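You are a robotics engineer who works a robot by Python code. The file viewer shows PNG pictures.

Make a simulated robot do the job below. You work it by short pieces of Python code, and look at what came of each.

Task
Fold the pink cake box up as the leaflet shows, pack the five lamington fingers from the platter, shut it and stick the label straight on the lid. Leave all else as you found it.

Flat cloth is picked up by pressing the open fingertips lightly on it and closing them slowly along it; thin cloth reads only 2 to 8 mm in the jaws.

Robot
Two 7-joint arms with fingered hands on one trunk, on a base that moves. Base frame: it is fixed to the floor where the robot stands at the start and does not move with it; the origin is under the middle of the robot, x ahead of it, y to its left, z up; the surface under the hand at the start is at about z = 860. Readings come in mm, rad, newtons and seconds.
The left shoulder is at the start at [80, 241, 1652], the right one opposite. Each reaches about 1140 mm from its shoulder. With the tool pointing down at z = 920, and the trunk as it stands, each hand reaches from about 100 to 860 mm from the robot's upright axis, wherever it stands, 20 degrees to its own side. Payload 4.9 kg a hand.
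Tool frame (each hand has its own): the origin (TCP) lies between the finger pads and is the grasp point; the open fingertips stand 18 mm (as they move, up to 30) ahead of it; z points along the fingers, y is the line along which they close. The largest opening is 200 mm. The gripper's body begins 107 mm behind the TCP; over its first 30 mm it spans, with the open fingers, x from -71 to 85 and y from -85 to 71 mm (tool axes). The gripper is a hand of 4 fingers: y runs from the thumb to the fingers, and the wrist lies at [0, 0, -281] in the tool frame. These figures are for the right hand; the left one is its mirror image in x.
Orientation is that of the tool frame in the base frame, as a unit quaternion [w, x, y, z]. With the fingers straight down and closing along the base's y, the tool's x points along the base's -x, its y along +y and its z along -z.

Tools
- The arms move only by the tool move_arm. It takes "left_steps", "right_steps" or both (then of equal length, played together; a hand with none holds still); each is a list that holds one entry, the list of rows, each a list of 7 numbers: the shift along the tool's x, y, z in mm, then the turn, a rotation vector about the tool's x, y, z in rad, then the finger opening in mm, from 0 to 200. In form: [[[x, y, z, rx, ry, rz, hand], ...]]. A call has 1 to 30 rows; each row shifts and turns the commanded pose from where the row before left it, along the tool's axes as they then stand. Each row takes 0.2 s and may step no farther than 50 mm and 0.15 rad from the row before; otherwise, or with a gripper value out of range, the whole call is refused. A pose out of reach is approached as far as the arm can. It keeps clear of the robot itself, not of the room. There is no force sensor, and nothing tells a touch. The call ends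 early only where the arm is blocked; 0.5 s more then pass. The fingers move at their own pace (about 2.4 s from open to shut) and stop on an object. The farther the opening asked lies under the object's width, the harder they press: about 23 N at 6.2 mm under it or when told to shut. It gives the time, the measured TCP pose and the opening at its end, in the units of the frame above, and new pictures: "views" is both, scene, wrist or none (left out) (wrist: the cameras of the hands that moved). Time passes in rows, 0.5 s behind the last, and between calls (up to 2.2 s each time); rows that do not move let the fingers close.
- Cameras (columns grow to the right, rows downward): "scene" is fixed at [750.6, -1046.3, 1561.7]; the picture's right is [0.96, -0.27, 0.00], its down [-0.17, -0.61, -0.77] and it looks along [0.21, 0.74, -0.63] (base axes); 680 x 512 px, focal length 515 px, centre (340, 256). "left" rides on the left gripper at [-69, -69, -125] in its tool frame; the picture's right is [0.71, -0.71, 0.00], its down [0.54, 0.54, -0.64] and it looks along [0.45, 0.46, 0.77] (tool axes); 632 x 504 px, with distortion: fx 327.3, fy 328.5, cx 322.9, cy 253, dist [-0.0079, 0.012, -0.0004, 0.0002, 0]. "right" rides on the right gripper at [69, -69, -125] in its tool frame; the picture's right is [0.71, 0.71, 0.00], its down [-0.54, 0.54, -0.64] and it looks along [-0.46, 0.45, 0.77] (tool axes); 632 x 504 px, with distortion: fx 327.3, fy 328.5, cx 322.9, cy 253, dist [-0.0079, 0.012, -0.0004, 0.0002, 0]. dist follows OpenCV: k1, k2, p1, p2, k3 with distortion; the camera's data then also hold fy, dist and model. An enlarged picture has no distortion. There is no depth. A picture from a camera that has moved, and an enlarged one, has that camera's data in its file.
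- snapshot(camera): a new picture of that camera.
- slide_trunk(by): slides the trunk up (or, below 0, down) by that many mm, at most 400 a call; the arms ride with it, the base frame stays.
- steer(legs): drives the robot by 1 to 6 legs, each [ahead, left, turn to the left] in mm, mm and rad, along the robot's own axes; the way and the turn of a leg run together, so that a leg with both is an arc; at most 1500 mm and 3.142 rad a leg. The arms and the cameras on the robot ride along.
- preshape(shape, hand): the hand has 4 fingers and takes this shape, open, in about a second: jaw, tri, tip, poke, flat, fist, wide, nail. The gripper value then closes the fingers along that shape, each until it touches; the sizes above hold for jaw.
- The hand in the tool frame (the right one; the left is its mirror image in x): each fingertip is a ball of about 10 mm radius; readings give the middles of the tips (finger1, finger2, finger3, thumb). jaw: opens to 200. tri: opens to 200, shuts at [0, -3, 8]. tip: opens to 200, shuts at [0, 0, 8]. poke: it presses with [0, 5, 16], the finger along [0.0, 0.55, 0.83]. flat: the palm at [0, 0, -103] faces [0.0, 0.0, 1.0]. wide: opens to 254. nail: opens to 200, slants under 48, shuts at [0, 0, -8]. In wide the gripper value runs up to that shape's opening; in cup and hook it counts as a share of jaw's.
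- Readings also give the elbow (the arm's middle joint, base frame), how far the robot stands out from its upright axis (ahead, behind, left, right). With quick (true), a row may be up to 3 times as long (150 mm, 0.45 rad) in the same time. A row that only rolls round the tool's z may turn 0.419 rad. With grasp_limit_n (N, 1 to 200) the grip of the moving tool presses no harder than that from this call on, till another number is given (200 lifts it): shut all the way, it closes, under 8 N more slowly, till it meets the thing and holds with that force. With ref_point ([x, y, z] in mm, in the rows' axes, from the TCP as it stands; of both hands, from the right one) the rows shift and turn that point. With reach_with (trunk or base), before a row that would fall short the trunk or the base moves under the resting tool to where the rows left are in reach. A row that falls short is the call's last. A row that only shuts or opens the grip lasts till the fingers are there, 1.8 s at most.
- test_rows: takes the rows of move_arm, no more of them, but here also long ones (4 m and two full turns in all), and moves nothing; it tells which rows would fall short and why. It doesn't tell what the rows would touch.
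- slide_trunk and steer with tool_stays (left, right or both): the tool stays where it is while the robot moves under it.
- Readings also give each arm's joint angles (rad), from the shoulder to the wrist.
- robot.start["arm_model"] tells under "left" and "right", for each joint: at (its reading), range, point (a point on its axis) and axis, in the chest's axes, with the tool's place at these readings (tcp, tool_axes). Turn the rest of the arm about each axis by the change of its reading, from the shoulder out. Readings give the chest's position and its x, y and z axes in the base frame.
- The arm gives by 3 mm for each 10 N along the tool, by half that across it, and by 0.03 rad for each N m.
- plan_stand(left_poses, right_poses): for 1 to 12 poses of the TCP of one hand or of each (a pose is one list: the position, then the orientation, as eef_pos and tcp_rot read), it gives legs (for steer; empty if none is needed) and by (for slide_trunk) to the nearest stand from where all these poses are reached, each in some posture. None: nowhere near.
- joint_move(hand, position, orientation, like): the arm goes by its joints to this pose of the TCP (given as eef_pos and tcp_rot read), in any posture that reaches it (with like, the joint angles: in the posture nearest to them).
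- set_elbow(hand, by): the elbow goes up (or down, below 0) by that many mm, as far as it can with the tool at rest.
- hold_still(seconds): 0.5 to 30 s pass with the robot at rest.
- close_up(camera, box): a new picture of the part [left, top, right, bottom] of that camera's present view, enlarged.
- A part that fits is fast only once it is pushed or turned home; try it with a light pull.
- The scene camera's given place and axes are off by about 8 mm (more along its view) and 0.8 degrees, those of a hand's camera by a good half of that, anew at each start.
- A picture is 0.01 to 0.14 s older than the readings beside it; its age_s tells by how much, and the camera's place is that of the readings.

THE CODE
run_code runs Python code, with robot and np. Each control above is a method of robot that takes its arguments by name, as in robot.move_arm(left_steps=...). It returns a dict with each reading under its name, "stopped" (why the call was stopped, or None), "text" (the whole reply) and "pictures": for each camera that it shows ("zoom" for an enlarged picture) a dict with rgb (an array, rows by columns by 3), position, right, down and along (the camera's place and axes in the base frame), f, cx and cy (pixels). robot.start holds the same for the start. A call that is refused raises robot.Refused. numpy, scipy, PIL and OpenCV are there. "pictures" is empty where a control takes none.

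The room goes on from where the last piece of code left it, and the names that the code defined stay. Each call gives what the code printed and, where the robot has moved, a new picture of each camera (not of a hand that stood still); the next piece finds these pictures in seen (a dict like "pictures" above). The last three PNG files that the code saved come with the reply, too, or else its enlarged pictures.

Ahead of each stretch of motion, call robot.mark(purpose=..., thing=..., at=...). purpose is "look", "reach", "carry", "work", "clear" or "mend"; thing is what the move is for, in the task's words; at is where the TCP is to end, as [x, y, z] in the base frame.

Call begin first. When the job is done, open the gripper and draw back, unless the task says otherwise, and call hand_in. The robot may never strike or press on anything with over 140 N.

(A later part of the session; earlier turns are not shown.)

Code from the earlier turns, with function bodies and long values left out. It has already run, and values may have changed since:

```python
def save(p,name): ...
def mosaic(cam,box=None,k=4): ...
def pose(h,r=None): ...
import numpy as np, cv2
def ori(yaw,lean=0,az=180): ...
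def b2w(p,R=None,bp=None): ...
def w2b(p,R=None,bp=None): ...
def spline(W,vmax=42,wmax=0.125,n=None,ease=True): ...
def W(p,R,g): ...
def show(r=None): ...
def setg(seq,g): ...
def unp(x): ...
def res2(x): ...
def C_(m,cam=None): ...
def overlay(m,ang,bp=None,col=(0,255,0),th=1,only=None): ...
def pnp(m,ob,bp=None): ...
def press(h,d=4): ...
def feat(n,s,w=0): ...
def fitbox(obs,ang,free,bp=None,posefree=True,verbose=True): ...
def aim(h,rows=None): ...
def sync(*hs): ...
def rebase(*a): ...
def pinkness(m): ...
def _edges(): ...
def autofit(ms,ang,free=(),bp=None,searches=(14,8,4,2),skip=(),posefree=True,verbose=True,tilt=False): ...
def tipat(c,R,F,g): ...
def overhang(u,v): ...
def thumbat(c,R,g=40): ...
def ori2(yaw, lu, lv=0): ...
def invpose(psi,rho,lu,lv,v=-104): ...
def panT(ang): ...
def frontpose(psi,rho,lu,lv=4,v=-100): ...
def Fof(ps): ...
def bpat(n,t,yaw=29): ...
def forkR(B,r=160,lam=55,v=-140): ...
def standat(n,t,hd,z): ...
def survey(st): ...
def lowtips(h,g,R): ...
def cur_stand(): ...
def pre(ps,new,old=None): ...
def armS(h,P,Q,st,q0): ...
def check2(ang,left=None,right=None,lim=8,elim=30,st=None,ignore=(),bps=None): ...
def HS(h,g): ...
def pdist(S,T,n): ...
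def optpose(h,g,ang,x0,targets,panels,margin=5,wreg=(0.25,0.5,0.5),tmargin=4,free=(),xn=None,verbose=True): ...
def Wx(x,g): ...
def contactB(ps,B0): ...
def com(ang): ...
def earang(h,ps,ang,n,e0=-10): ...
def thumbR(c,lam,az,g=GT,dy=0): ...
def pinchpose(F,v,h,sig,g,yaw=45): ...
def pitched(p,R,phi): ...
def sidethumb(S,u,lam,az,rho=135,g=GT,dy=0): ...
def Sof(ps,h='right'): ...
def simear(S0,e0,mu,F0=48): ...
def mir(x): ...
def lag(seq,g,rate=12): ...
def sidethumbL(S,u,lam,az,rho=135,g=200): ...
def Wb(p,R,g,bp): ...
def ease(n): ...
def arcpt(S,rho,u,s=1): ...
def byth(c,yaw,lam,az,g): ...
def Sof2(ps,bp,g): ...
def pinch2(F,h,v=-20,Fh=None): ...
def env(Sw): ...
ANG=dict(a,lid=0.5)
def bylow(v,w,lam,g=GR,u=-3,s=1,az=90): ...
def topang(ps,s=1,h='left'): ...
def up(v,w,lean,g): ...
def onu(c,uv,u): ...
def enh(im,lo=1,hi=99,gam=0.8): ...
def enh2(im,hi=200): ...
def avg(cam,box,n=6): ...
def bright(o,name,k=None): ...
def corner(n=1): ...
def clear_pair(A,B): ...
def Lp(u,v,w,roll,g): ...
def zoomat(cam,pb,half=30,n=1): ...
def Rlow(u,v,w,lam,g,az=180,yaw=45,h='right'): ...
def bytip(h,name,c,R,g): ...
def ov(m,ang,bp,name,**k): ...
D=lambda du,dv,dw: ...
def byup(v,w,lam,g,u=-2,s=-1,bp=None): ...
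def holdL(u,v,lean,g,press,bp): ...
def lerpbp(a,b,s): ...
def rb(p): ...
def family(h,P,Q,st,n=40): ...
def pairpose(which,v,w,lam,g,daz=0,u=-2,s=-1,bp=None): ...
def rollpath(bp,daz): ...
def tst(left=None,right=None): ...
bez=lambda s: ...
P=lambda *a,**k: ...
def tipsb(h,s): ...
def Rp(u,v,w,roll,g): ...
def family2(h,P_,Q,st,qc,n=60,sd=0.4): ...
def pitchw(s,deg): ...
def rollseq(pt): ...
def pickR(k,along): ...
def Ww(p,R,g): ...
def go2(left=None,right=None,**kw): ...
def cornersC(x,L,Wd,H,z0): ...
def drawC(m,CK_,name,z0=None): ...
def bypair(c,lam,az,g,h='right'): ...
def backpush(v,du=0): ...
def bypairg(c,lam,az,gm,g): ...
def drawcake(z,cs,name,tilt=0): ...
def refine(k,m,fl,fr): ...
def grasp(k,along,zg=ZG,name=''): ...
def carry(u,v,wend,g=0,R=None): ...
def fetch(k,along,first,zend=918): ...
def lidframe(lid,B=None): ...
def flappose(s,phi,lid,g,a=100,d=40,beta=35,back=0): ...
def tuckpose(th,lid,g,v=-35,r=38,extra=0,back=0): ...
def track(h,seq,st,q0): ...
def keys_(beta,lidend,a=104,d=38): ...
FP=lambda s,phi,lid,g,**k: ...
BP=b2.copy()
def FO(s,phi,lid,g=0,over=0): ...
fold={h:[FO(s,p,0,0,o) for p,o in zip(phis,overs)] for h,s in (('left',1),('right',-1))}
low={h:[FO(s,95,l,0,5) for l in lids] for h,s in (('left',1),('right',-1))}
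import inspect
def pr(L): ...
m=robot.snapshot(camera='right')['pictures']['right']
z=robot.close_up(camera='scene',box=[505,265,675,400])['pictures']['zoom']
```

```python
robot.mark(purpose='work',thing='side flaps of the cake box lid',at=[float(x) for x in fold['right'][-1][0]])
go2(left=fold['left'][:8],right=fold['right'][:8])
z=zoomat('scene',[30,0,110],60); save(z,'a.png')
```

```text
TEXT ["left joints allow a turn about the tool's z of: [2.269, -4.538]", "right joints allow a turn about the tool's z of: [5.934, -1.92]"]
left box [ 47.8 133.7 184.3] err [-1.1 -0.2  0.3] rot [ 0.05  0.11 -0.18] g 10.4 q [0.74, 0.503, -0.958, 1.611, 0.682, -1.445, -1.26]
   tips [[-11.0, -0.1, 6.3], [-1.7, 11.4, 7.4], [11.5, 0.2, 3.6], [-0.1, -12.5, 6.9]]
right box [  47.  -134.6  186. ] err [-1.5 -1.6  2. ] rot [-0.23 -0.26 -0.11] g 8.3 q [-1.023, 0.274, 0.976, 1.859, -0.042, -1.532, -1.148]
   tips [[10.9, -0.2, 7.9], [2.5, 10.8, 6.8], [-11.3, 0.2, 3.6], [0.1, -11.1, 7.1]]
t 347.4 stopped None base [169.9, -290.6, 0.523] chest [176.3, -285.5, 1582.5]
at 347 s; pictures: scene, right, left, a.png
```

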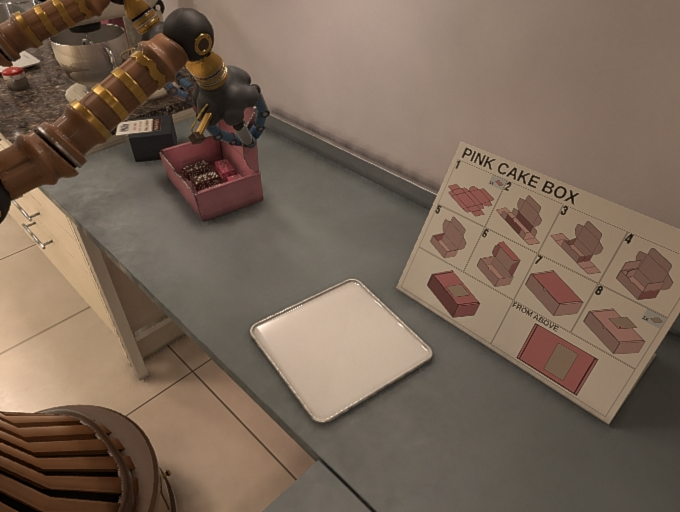

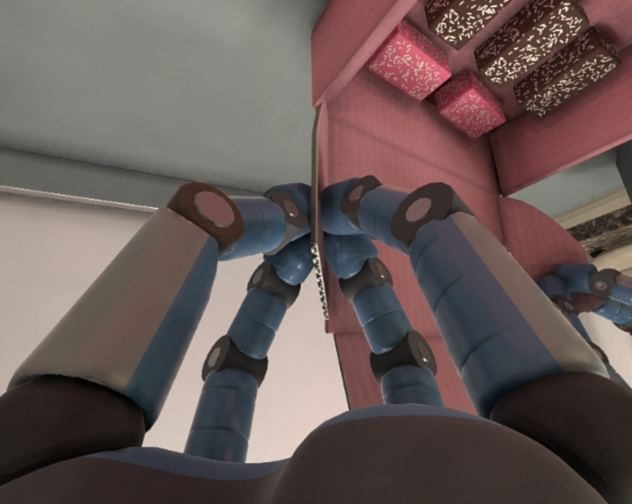

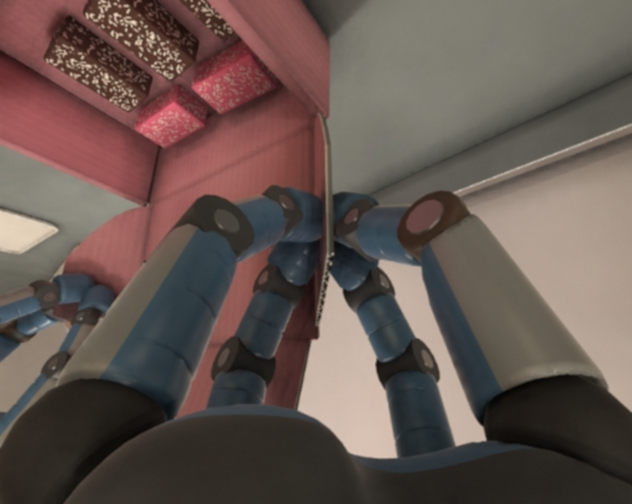

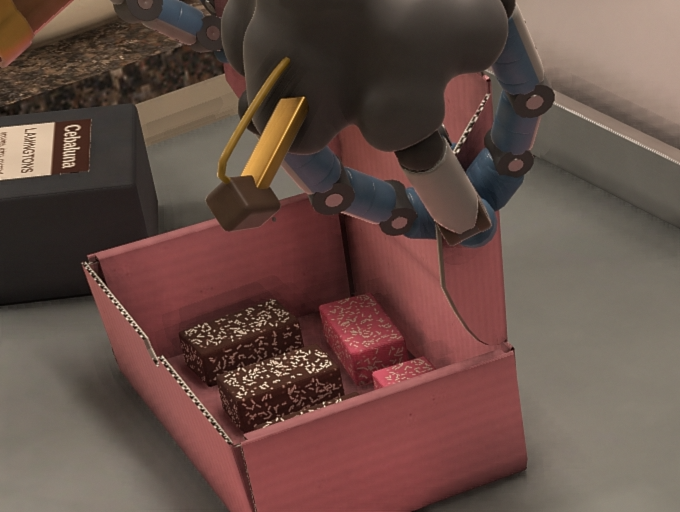

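```python
ms=mosaic('scene',[140,90,300,240],4); ml=mosaic('left',None,2); mr=mosaic('right',None,2)
A=dict(ANG); A['flL']=50; A['flR']=50
bp0=np.array(BP,float).copy(); bp0[0]-=6; bp0[1]-=2
a,b=autofit([ms,ml,mr],A,free=('B','flL','flR'),bp=bp0)
print(a,b)
ov(ms,a,b,'a.png'); ov(ml,a,b,'b.png'); ov(mr,a,b,'c.png')
```

```text
shift [ 0.03 -1.34  0.69] pose [737.55  96.41] 18.34 {'B': (87.7, 0.2), 'flL': (41.7, 2.2), 'flR': (51.3, 1.2)} n [82, 28, 23] rms 0.54 camerr [[ 0.   -0.    0.  ]
 [-2.29 -1.14  0.03]
 [ 0.63 -0.97  0.5 ]]
{'B': 87.68225599936382, 'F': 86, 'eFL': 90, 'eFR': 90, 'lid': 0, 'flR': 51.303604655370755, 'eBR': 90, 'oR': 90, 'sR': 90, 'iR': 90, 'eBL': 90, 'oL': 90, 'sL': 90, 'iL': 90, 'tuck': 22.5, 'flL': 41.66106656926996} [737.55  96.41   0.32 861.86]
at 347 s; pictures: a.png, b.png, c.png
```

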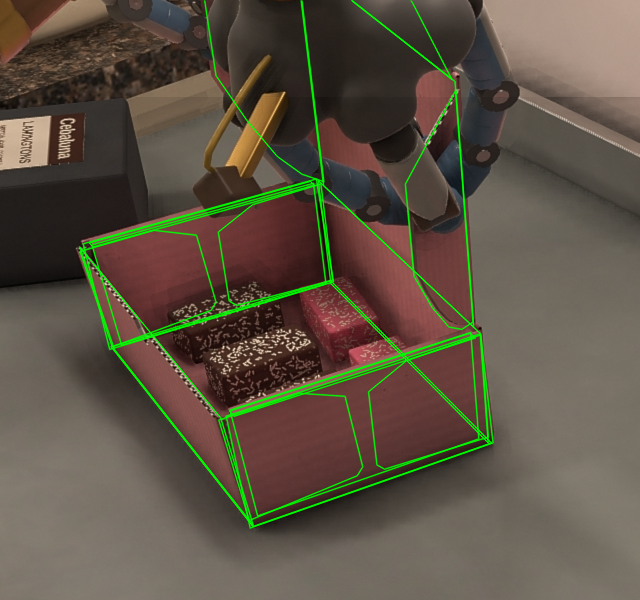

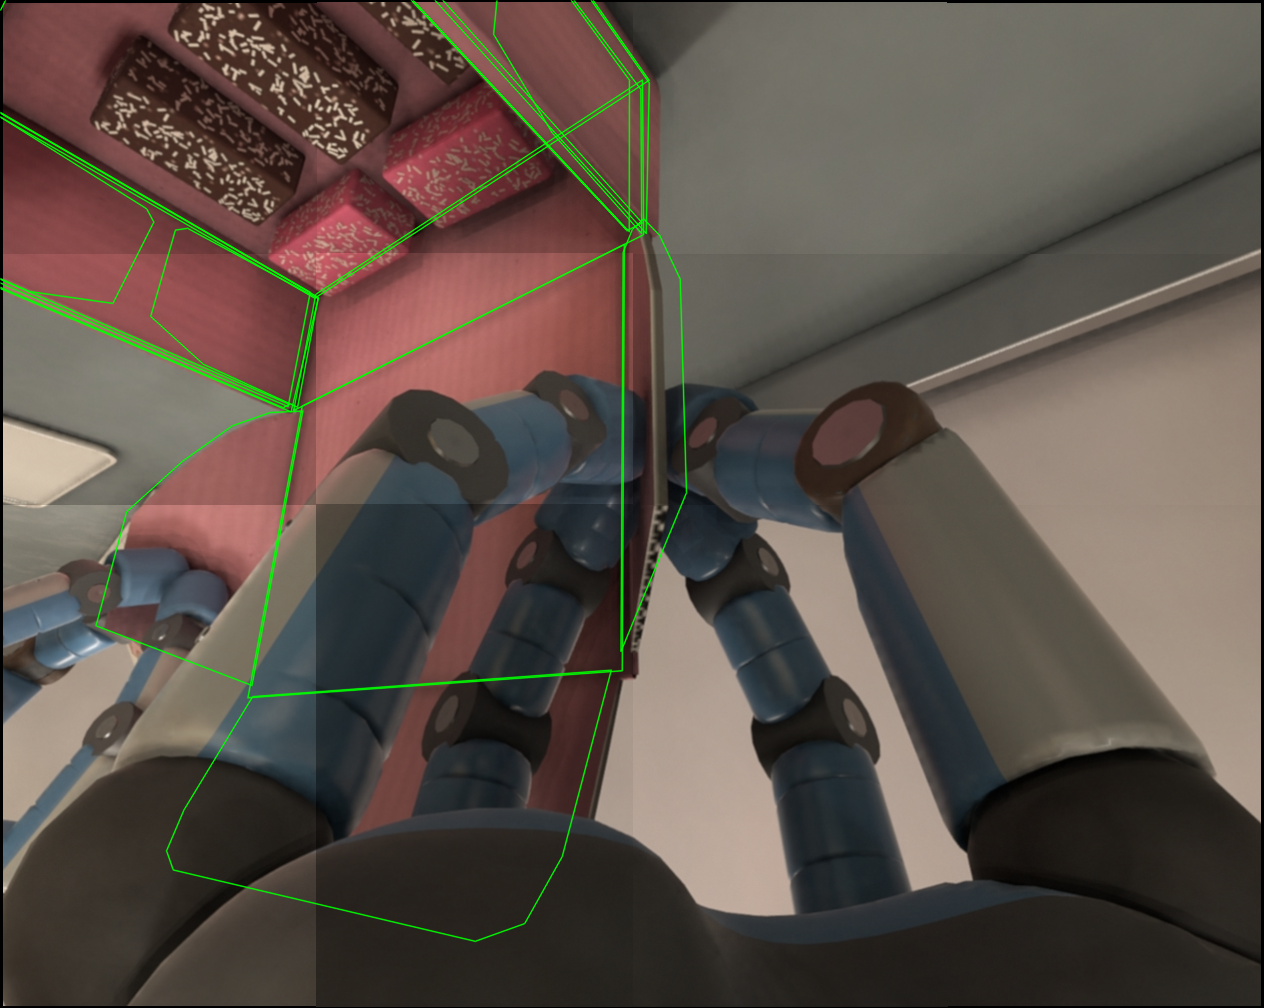

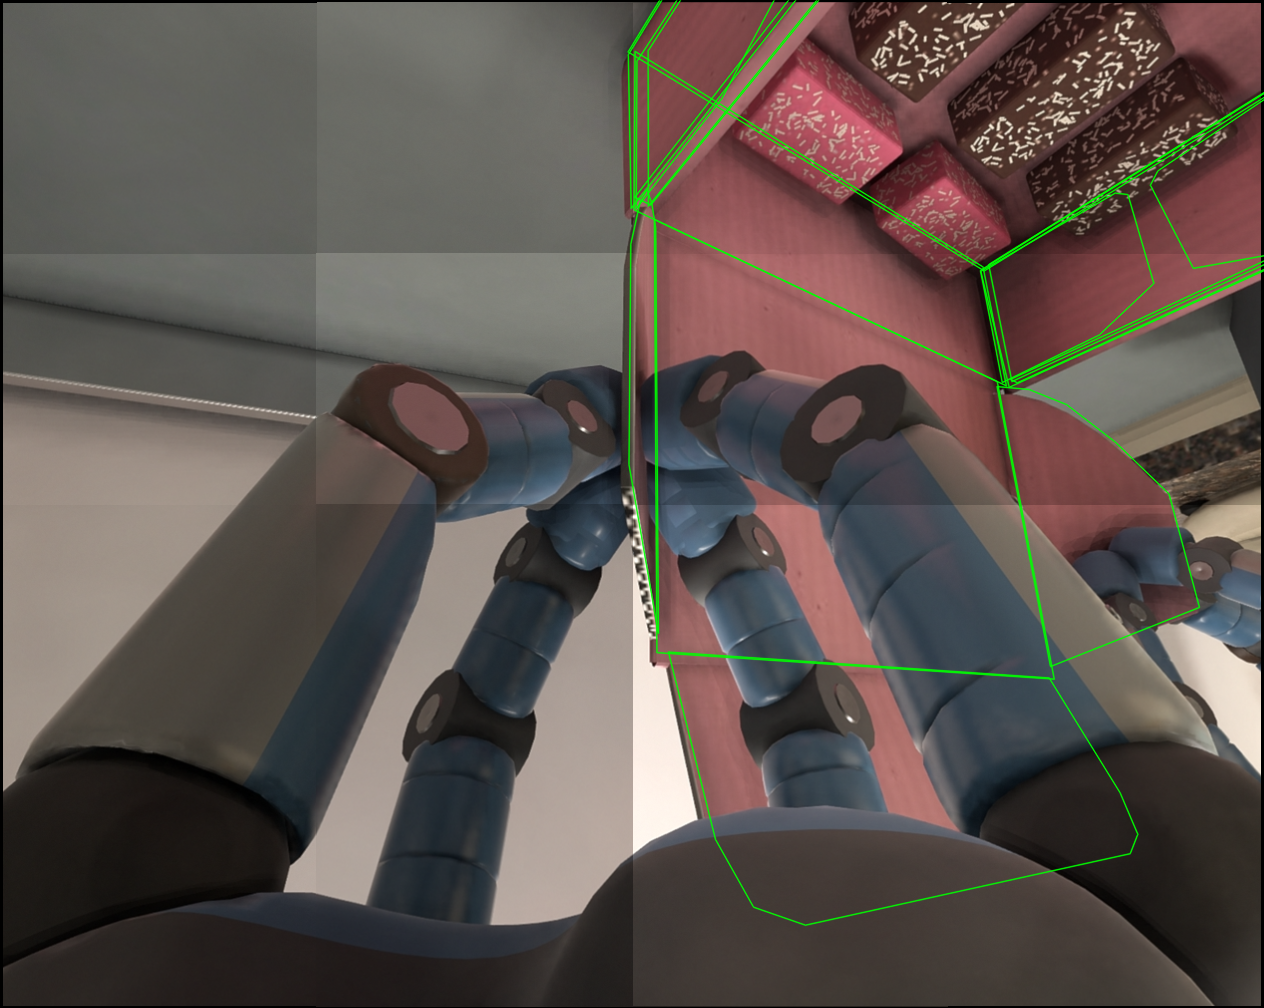

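```python
go2(left=fold['left'][8:],right=fold['right'][8:])
ms=mosaic('scene',[140,90,300,240],4); ml=mosaic('left',None,2); mr=mosaic('right',None,2)
A=dict(ANG); A['flL']=90; A['flR']=90
a,b=autofit([ms,ml,mr],A,free=('B','flL','flR'),bp=b)
print(a,b)
ov(ms,a,b,'a.png'); ov(ml,a,b,'b.png'); ov(mr,a,b,'c.png')
```

```text
TEXT ["left joints allow a turn about the tool's z of: [4.189, -3.665]", "right joints allow a turn about the tool's z of: [4.887, -2.793]"]
left box [ 38.  102.6 183.8] err [-1.7 -0.6 -0.5] rot [-0.31  0.   -0.25] g 10.4 q [0.585, 0.36, -0.951, 1.768, 0.117, -1.499, -0.405]
   tips [[-11.0, -0.1, 6.3], [-1.6, 10.7, 6.7], [10.2, -0.9, 4.1], [-0.1, -12.5, 6.9]]
right box [  38.2 -100.7  185.4] err [-2.   1.3  1.1] rot [-0.27 -0.12  0.18] g 8.2 q [-1.213, 0.41, 0.991, 1.733, -0.613, -1.496, -0.314]
   tips [[10.9, -0.2, 7.9], [1.4, 11.1, 7.3], [-11.6, 0.2, 4.5], [0.1, -11.1, 7.1]]
t 350.1 stopped None base [169.9, -290.6, 0.523] chest [177.5, -285.1, 1583.6]
shift [1.85 1.39 0.07] pose [739.4  97.8] 18.41 {'B': (87.4, 0.1), 'flL': (90.0, 40.0), 'flR': (100.0, 1.4)} n [82, 7, 8] rms 0.42 camerr [[-0.   -0.    0.  ]
 [ 0.71 -0.03  0.03]
 [-1.14 -0.06  0.05]]
{'B': 87.43586961490246, 'F': 86, 'eFL': 90, 'eFR': 90, 'lid': 0, 'flR': 100.00178405170482, 'eBR': 90, 'oR': 90, 'sR': 90, 'iR': 90, 'eBL': 90, 'oL': 90, 'sL': 90, 'iL': 90, 'tuck': 22.5, 'flL': 90.0} [739.4   97.8    0.32 861.86]
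at 350 s; pictures: scene, right, left, a.png, b.png, c.png
```

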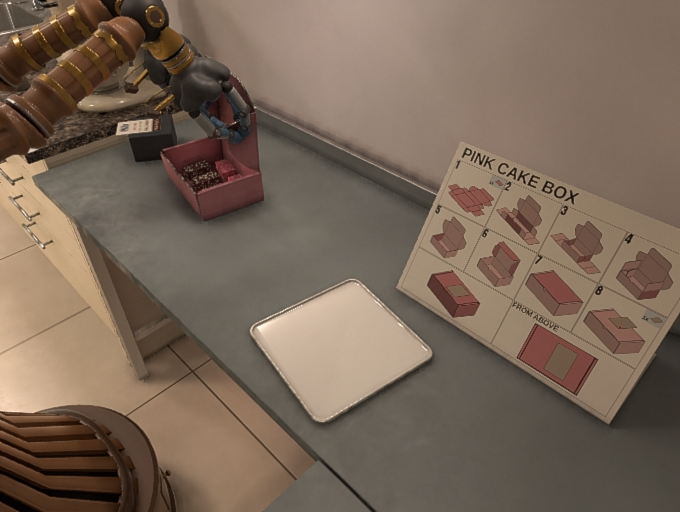

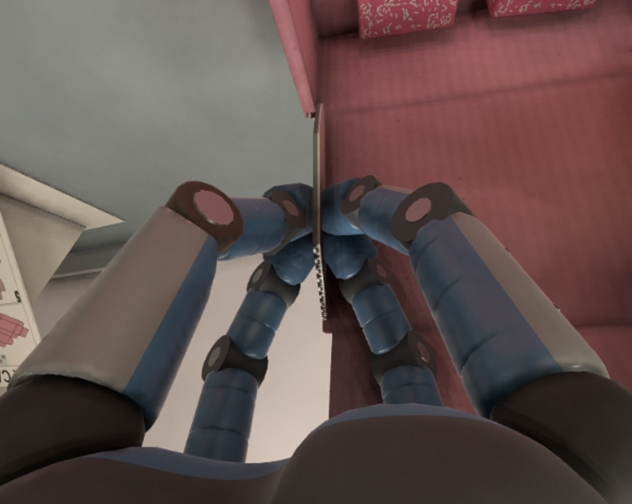

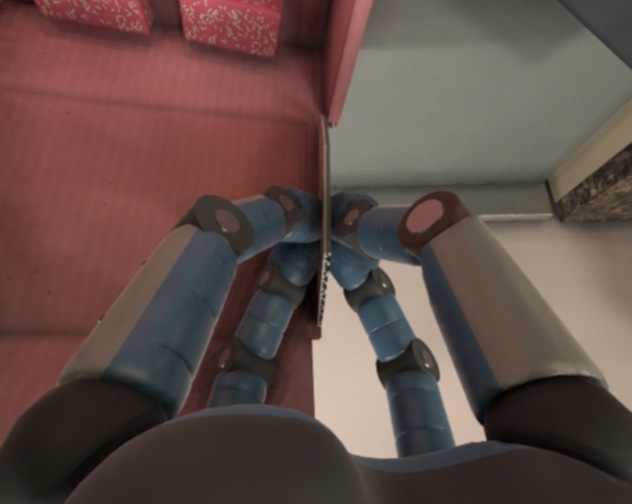

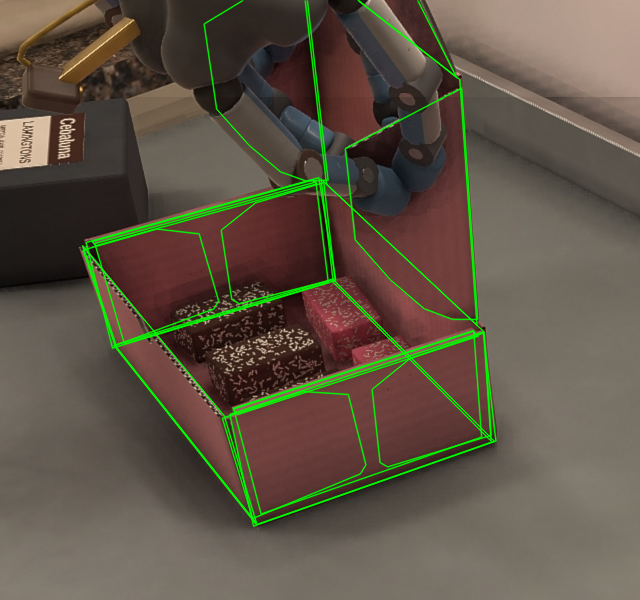

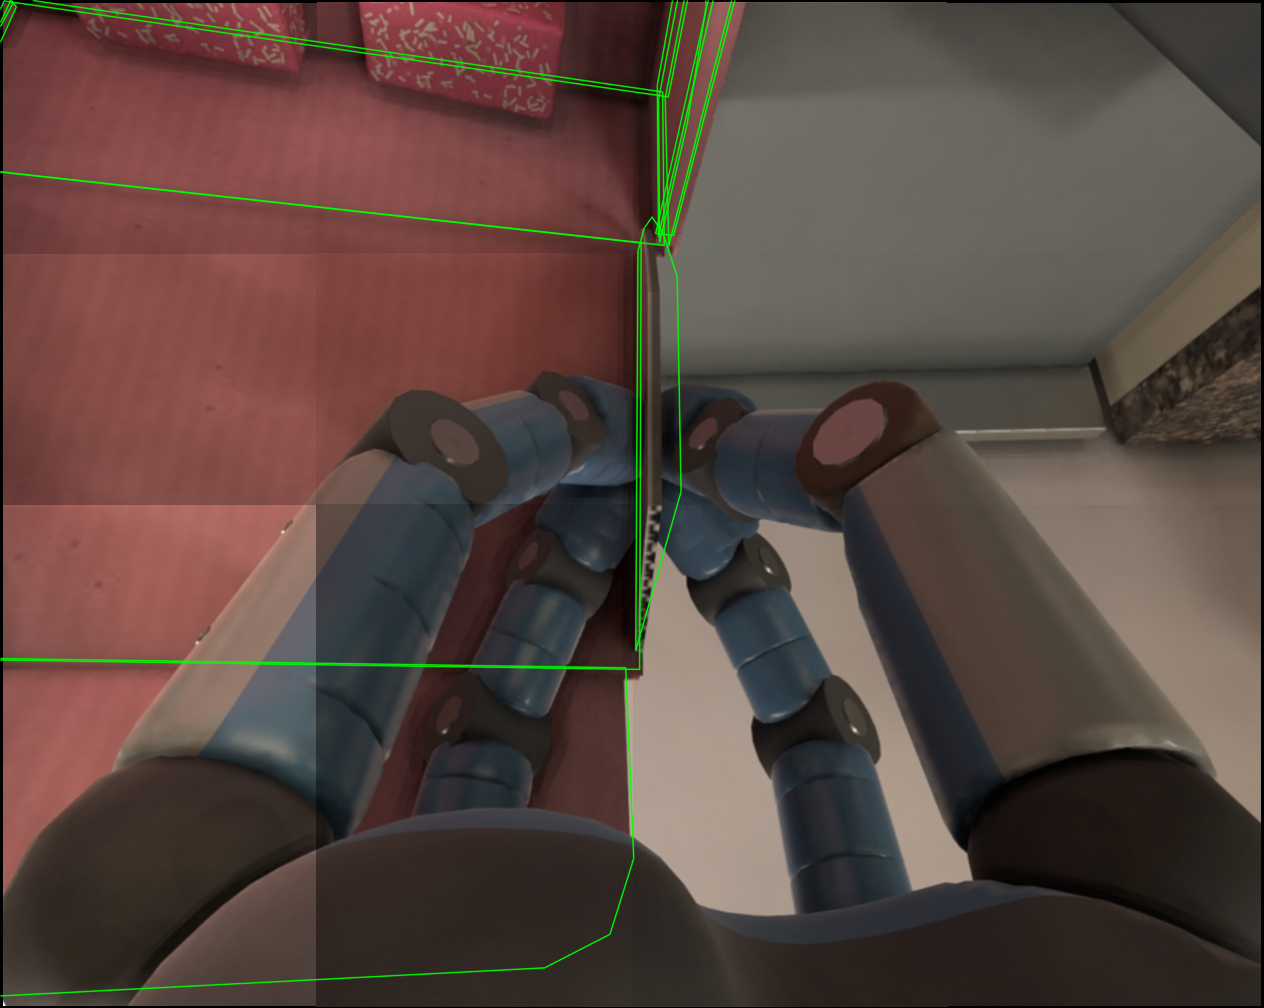

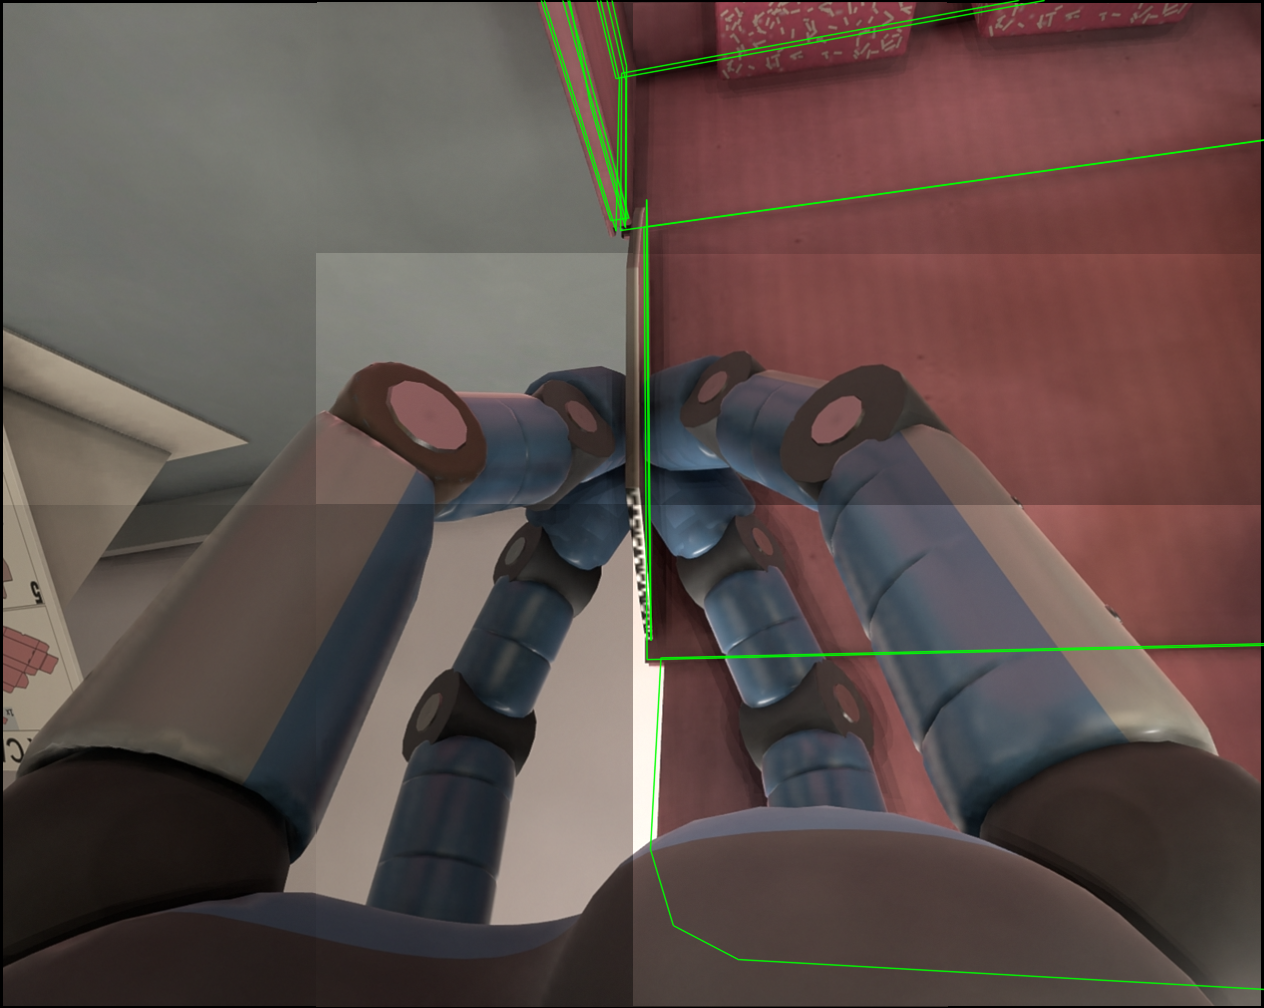

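```python
BP=b.copy() if hasattr(b,'copy') else b
ANG['flL']=95; ANG['flR']=95; ANG['B']=87.5
print(lidframe(0))
H,A_,N_,e_=lidframe(0)
from scipy.spatial.transform import Rotation as Rot
def swing(h,deg,start=None,H=H):
    p,R=(start if start is not None else aim(h)[:2])
    pb,Rb=w2b(p,R)
    Q=Rot.from_rotvec(np.radians(-deg)*np.array([0,1.,0])).as_matrix()
    H2=np.array([H[0],pb[1],H[2]])
    return b2w(H2+Q@(pb-H2),Q@Rb)
print(aim('left'))
angs=[2,7,14,21,28,35,41,45,46]
low2={h:[(*swing(h,t),0) for t in angs] for h in ['left','right']}
for h in low2: pr(low2[h])
print(tst(left=low2['left'],right=low2['right']))
```

```text
(array([79.4 ,  0.  , 74.75]), array([0.04, 0.  , 1.  ]), array([-1.  ,  0.  ,  0.04]), 87.5)
(array([[ 750.,  201., 1037.],
       [ 761.,  206., 1042.],
       [ 753.,  220., 1046.],
       [ 742.,  215., 1036.]]), {'stopped': None, 'text': 'every row is in reach\nleft fingertips at the last pose, as now bent (base frame): [[750.0, 201.0, 1037.0], [761.0, 206.0, 1042.0], [753.0, 220.0, 1046.0], [742.0, 215.0, 1036.0]]', 'every row is in reach': '', 'left fingertips at the last pose, as now bent (base frame)': [[750.0, 201.0, 1037.0], [761.0, 206.0, 1042.0], [753.0, 220.0, 1046.0], [742.0, 215.0, 1036.0]], 'pictures': {}})
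Traceback (most recent call last):
  File "code241", line 14, in <module>
    low2={h:[(*swing(h,t),0) for t in angs] for h in ['left','right']}
               ~~~~~^^^^^
  File "code241", line 8, in swing
    pb,Rb=w2b(p,R)
          ~~~^^^^^
  File "code11", line 123, in w2b
    return P if R is None else (P,Rb.T@R)
                                  ~~~~^~
ValueError: matmul: Input operand 1 does not have enough dimensions (has 0, gufunc core with signature (n?,k),(k,m?)->(n?,m?) requires 1)
at 350 s; pictures: scene
```

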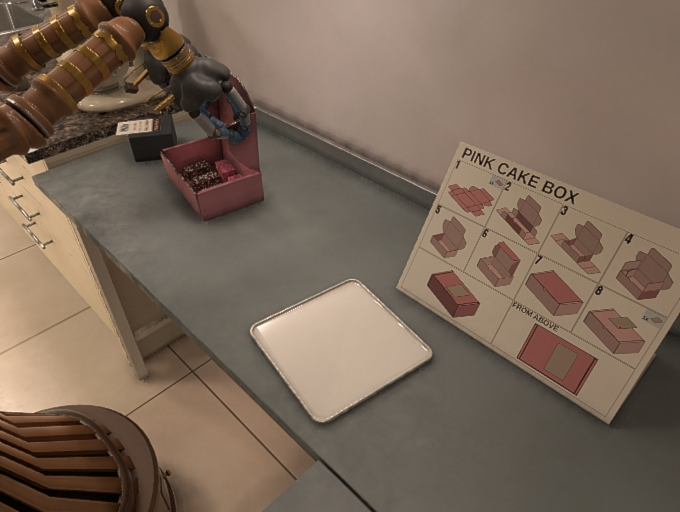

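```python
low2={h:[(*swing(h,t,start=fold[h][-1][:2]),0) for t in angs] for h in ['left','right']}
for h in low2: pr(low2[h])
print(tst(left=low2['left'],right=low2['right']))
As=[dict(ANG,lid=t) for t in angs]
print(check2(As,left=low2['left'],right=low2['right']))
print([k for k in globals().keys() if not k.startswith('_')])
```

```text
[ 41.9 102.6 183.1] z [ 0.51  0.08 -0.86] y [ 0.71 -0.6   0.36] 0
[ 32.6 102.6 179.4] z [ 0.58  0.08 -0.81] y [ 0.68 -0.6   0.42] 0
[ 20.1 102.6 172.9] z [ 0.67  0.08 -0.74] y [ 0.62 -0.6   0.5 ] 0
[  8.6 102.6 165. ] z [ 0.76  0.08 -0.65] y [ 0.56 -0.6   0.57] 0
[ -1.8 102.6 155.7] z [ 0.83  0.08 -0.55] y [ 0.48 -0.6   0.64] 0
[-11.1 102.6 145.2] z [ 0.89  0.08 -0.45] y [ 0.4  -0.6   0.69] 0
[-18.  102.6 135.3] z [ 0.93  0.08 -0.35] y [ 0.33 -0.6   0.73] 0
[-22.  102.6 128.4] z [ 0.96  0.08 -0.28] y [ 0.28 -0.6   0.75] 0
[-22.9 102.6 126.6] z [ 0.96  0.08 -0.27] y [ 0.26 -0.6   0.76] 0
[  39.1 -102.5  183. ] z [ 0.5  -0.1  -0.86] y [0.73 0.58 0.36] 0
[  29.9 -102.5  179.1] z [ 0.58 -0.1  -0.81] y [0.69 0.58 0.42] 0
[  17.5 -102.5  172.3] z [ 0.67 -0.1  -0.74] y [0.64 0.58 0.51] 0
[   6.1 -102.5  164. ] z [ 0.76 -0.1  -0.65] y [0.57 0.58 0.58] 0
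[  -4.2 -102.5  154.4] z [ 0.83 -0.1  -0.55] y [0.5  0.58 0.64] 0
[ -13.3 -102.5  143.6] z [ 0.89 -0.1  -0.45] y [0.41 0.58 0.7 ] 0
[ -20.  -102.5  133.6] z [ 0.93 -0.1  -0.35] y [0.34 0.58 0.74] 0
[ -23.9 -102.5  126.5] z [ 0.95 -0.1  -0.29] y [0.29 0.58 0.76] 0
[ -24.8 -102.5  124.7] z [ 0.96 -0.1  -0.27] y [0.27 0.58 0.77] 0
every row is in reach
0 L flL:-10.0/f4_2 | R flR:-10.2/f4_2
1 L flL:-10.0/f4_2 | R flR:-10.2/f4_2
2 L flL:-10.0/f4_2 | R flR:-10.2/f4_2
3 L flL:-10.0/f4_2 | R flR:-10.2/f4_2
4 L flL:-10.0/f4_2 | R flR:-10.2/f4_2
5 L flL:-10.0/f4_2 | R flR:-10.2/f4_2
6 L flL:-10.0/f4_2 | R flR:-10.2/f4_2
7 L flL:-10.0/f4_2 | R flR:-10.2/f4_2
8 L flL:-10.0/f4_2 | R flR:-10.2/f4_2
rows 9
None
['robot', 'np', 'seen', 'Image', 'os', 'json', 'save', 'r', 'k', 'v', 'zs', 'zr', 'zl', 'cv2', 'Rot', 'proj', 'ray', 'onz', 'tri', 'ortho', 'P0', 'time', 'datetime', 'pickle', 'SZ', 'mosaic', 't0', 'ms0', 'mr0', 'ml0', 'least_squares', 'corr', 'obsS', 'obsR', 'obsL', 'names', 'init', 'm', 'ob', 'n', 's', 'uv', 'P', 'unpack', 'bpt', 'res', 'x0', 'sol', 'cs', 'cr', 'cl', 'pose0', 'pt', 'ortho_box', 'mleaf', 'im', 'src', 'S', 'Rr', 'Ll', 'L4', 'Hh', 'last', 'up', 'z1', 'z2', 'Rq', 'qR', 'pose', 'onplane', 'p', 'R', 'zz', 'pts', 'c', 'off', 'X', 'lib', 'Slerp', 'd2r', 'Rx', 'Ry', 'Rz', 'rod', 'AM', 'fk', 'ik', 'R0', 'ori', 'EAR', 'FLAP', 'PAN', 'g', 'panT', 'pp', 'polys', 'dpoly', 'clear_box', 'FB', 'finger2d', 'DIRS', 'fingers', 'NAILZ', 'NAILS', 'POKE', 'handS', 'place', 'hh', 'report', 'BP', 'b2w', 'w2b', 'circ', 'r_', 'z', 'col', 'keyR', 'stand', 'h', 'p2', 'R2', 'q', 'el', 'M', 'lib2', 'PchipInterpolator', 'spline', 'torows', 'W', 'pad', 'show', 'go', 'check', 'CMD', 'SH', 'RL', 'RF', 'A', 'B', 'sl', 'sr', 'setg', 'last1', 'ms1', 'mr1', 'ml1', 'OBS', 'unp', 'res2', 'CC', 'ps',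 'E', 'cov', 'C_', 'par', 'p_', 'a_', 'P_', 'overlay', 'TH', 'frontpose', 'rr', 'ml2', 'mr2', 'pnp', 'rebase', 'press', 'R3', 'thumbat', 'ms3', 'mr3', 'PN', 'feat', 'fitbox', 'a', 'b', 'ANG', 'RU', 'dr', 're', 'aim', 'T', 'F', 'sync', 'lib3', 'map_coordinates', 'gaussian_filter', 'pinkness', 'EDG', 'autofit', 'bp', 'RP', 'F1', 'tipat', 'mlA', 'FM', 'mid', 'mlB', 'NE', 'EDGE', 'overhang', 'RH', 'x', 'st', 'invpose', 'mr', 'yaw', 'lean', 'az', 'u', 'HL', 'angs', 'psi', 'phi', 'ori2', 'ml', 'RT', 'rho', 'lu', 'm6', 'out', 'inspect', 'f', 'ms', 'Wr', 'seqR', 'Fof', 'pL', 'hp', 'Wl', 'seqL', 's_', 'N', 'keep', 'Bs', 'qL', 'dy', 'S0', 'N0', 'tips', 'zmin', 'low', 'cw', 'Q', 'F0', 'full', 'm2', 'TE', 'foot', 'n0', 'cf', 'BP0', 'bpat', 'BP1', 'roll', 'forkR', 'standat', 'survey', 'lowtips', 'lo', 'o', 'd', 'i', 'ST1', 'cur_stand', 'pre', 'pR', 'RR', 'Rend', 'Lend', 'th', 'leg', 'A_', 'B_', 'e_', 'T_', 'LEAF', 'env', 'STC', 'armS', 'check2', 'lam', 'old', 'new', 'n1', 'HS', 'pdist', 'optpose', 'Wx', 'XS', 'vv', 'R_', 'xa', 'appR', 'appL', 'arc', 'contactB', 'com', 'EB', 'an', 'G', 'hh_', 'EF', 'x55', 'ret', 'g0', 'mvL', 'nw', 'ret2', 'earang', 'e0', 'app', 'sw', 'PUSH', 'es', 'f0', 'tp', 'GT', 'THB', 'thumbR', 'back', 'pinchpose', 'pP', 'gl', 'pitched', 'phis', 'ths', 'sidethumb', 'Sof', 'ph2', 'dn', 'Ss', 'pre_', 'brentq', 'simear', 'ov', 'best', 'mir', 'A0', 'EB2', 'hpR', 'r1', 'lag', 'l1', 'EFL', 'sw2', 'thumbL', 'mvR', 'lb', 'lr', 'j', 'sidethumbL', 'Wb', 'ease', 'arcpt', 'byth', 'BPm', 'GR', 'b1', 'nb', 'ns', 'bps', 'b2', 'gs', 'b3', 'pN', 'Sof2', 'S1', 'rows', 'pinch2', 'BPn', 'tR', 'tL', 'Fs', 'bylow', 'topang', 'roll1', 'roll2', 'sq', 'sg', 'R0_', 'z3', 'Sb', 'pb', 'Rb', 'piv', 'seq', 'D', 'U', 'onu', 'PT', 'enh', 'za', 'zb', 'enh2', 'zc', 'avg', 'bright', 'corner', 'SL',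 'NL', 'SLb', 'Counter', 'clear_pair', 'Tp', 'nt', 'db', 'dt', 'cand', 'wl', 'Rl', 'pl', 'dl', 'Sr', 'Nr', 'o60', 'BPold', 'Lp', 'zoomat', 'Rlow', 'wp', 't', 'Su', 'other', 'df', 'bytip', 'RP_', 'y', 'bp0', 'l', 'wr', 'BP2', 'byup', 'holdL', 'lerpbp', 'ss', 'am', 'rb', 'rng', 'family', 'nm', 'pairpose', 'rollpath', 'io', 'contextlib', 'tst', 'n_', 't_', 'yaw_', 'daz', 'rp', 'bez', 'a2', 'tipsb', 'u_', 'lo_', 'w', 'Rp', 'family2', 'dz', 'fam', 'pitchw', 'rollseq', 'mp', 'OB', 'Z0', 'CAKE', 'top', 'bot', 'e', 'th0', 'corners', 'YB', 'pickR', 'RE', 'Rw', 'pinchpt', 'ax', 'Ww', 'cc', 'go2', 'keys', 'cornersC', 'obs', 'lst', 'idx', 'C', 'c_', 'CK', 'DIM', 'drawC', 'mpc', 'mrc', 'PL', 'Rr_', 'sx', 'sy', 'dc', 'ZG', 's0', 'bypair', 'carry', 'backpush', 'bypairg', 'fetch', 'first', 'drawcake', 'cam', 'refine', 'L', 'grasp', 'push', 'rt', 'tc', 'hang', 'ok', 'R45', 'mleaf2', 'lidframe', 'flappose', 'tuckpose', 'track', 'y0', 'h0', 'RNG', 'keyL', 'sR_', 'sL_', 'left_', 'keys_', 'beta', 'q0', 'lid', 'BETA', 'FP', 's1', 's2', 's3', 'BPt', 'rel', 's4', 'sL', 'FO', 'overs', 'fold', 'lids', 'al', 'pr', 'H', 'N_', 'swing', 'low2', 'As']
at 350 s; pictures: scene
```

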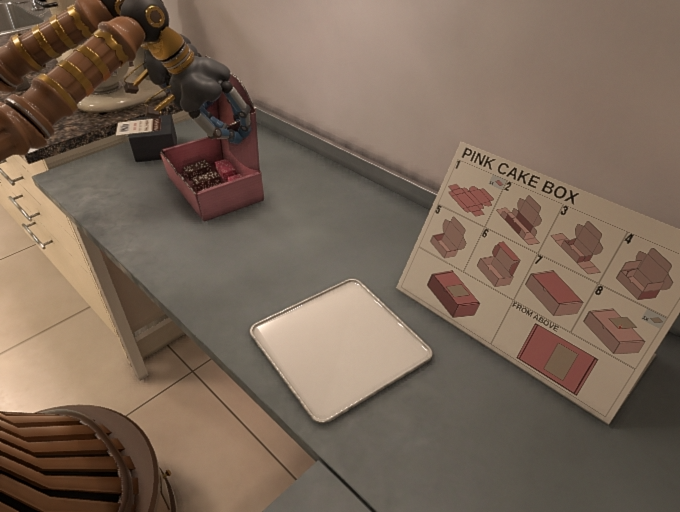

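```python
robot.mark(purpose='work',thing='lid of the cake box',at=[float(x) for x in low2['right'][-1][0]])
go2(left=low2['left'],right=low2['right'])
ms=mosaic('scene',[140,90,300,240],4); ml=mosaic('left',None,2); mr=mosaic('right',None,2)
A=dict(ANG,lid=45,B=89)
a,b=autofit([ms,ml,mr],A,free=('lid','tuck','B'),bp=BP)
print(a,b)
ov(ms,a,b,'a.png'); ov(ml,a,b,'b.png'); ov(mr,a,b,'c.png')
```

```text
TEXT ["left joints allow a turn about the tool's z of: [4.014, -5.585]", "right joints allow a turn about the tool's z of: [2.094, -3.84]"]
left box [-23.9 101.6 126.1] err [-0.7 -1.3 -0.5] rot [-0.21  0.13  0.25] g 10.4 q [0.483, -0.298, -0.459, 1.744, 0.525, -0.225, -1.351]
   tips [[-11.0, -0.1, 6.3], [0.0, 9.8, 6.7], [10.9, -1.0, 4.9], [-0.1, -10.9, 5.4]]
right box [ -26.  -101.8  124.6] err [-1.4  0.3 -0. ] rot [-0.2  -0.16  0.2 ] g 8.1 q [-1.525, -0.129, 0.677, 1.599, -1.227, -1.14, 0.873]
   tips [[10.9, -0.2, 7.9], [1.4, 11.1, 7.3], [-11.6, 0.2, 4.5], [0.1, -11.1, 7.1]]
t 352.4 stopped None base [169.9, -290.6, 0.523] chest [175.2, -287.8, 1582.3]
shift [ 0.3  -1.96 -0.54] pose [739.7   95.84] 17.87 {'lid': (41.7, 0.7), 'tuck': (21.3, 1.2), 'B': (89.7, 0.5)} n [87, 17, 16] rms 0.48 camerr [[-0.   -0.   -0.  ]
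 [-0.65 -1.94 -0.1 ]
 [-1.56  0.02  0.7 ]]
{'B': 89.72032342415122, 'F': 86, 'eFL': 90, 'eFR': 90, 'lid': 41.73058579841454, 'flR': 95, 'eBR': 90, 'oR': 90, 'sR': 90, 'iR': 90, 'eBL': 90, 'oL': 90, 'sL': 90, 'iL': 90, 'tuck': 21.27485933990572, 'flL': 95} [739.7   95.84   0.31 861.86]
at 352 s; pictures: scene, right, left, a.png, b.png, c.png
```

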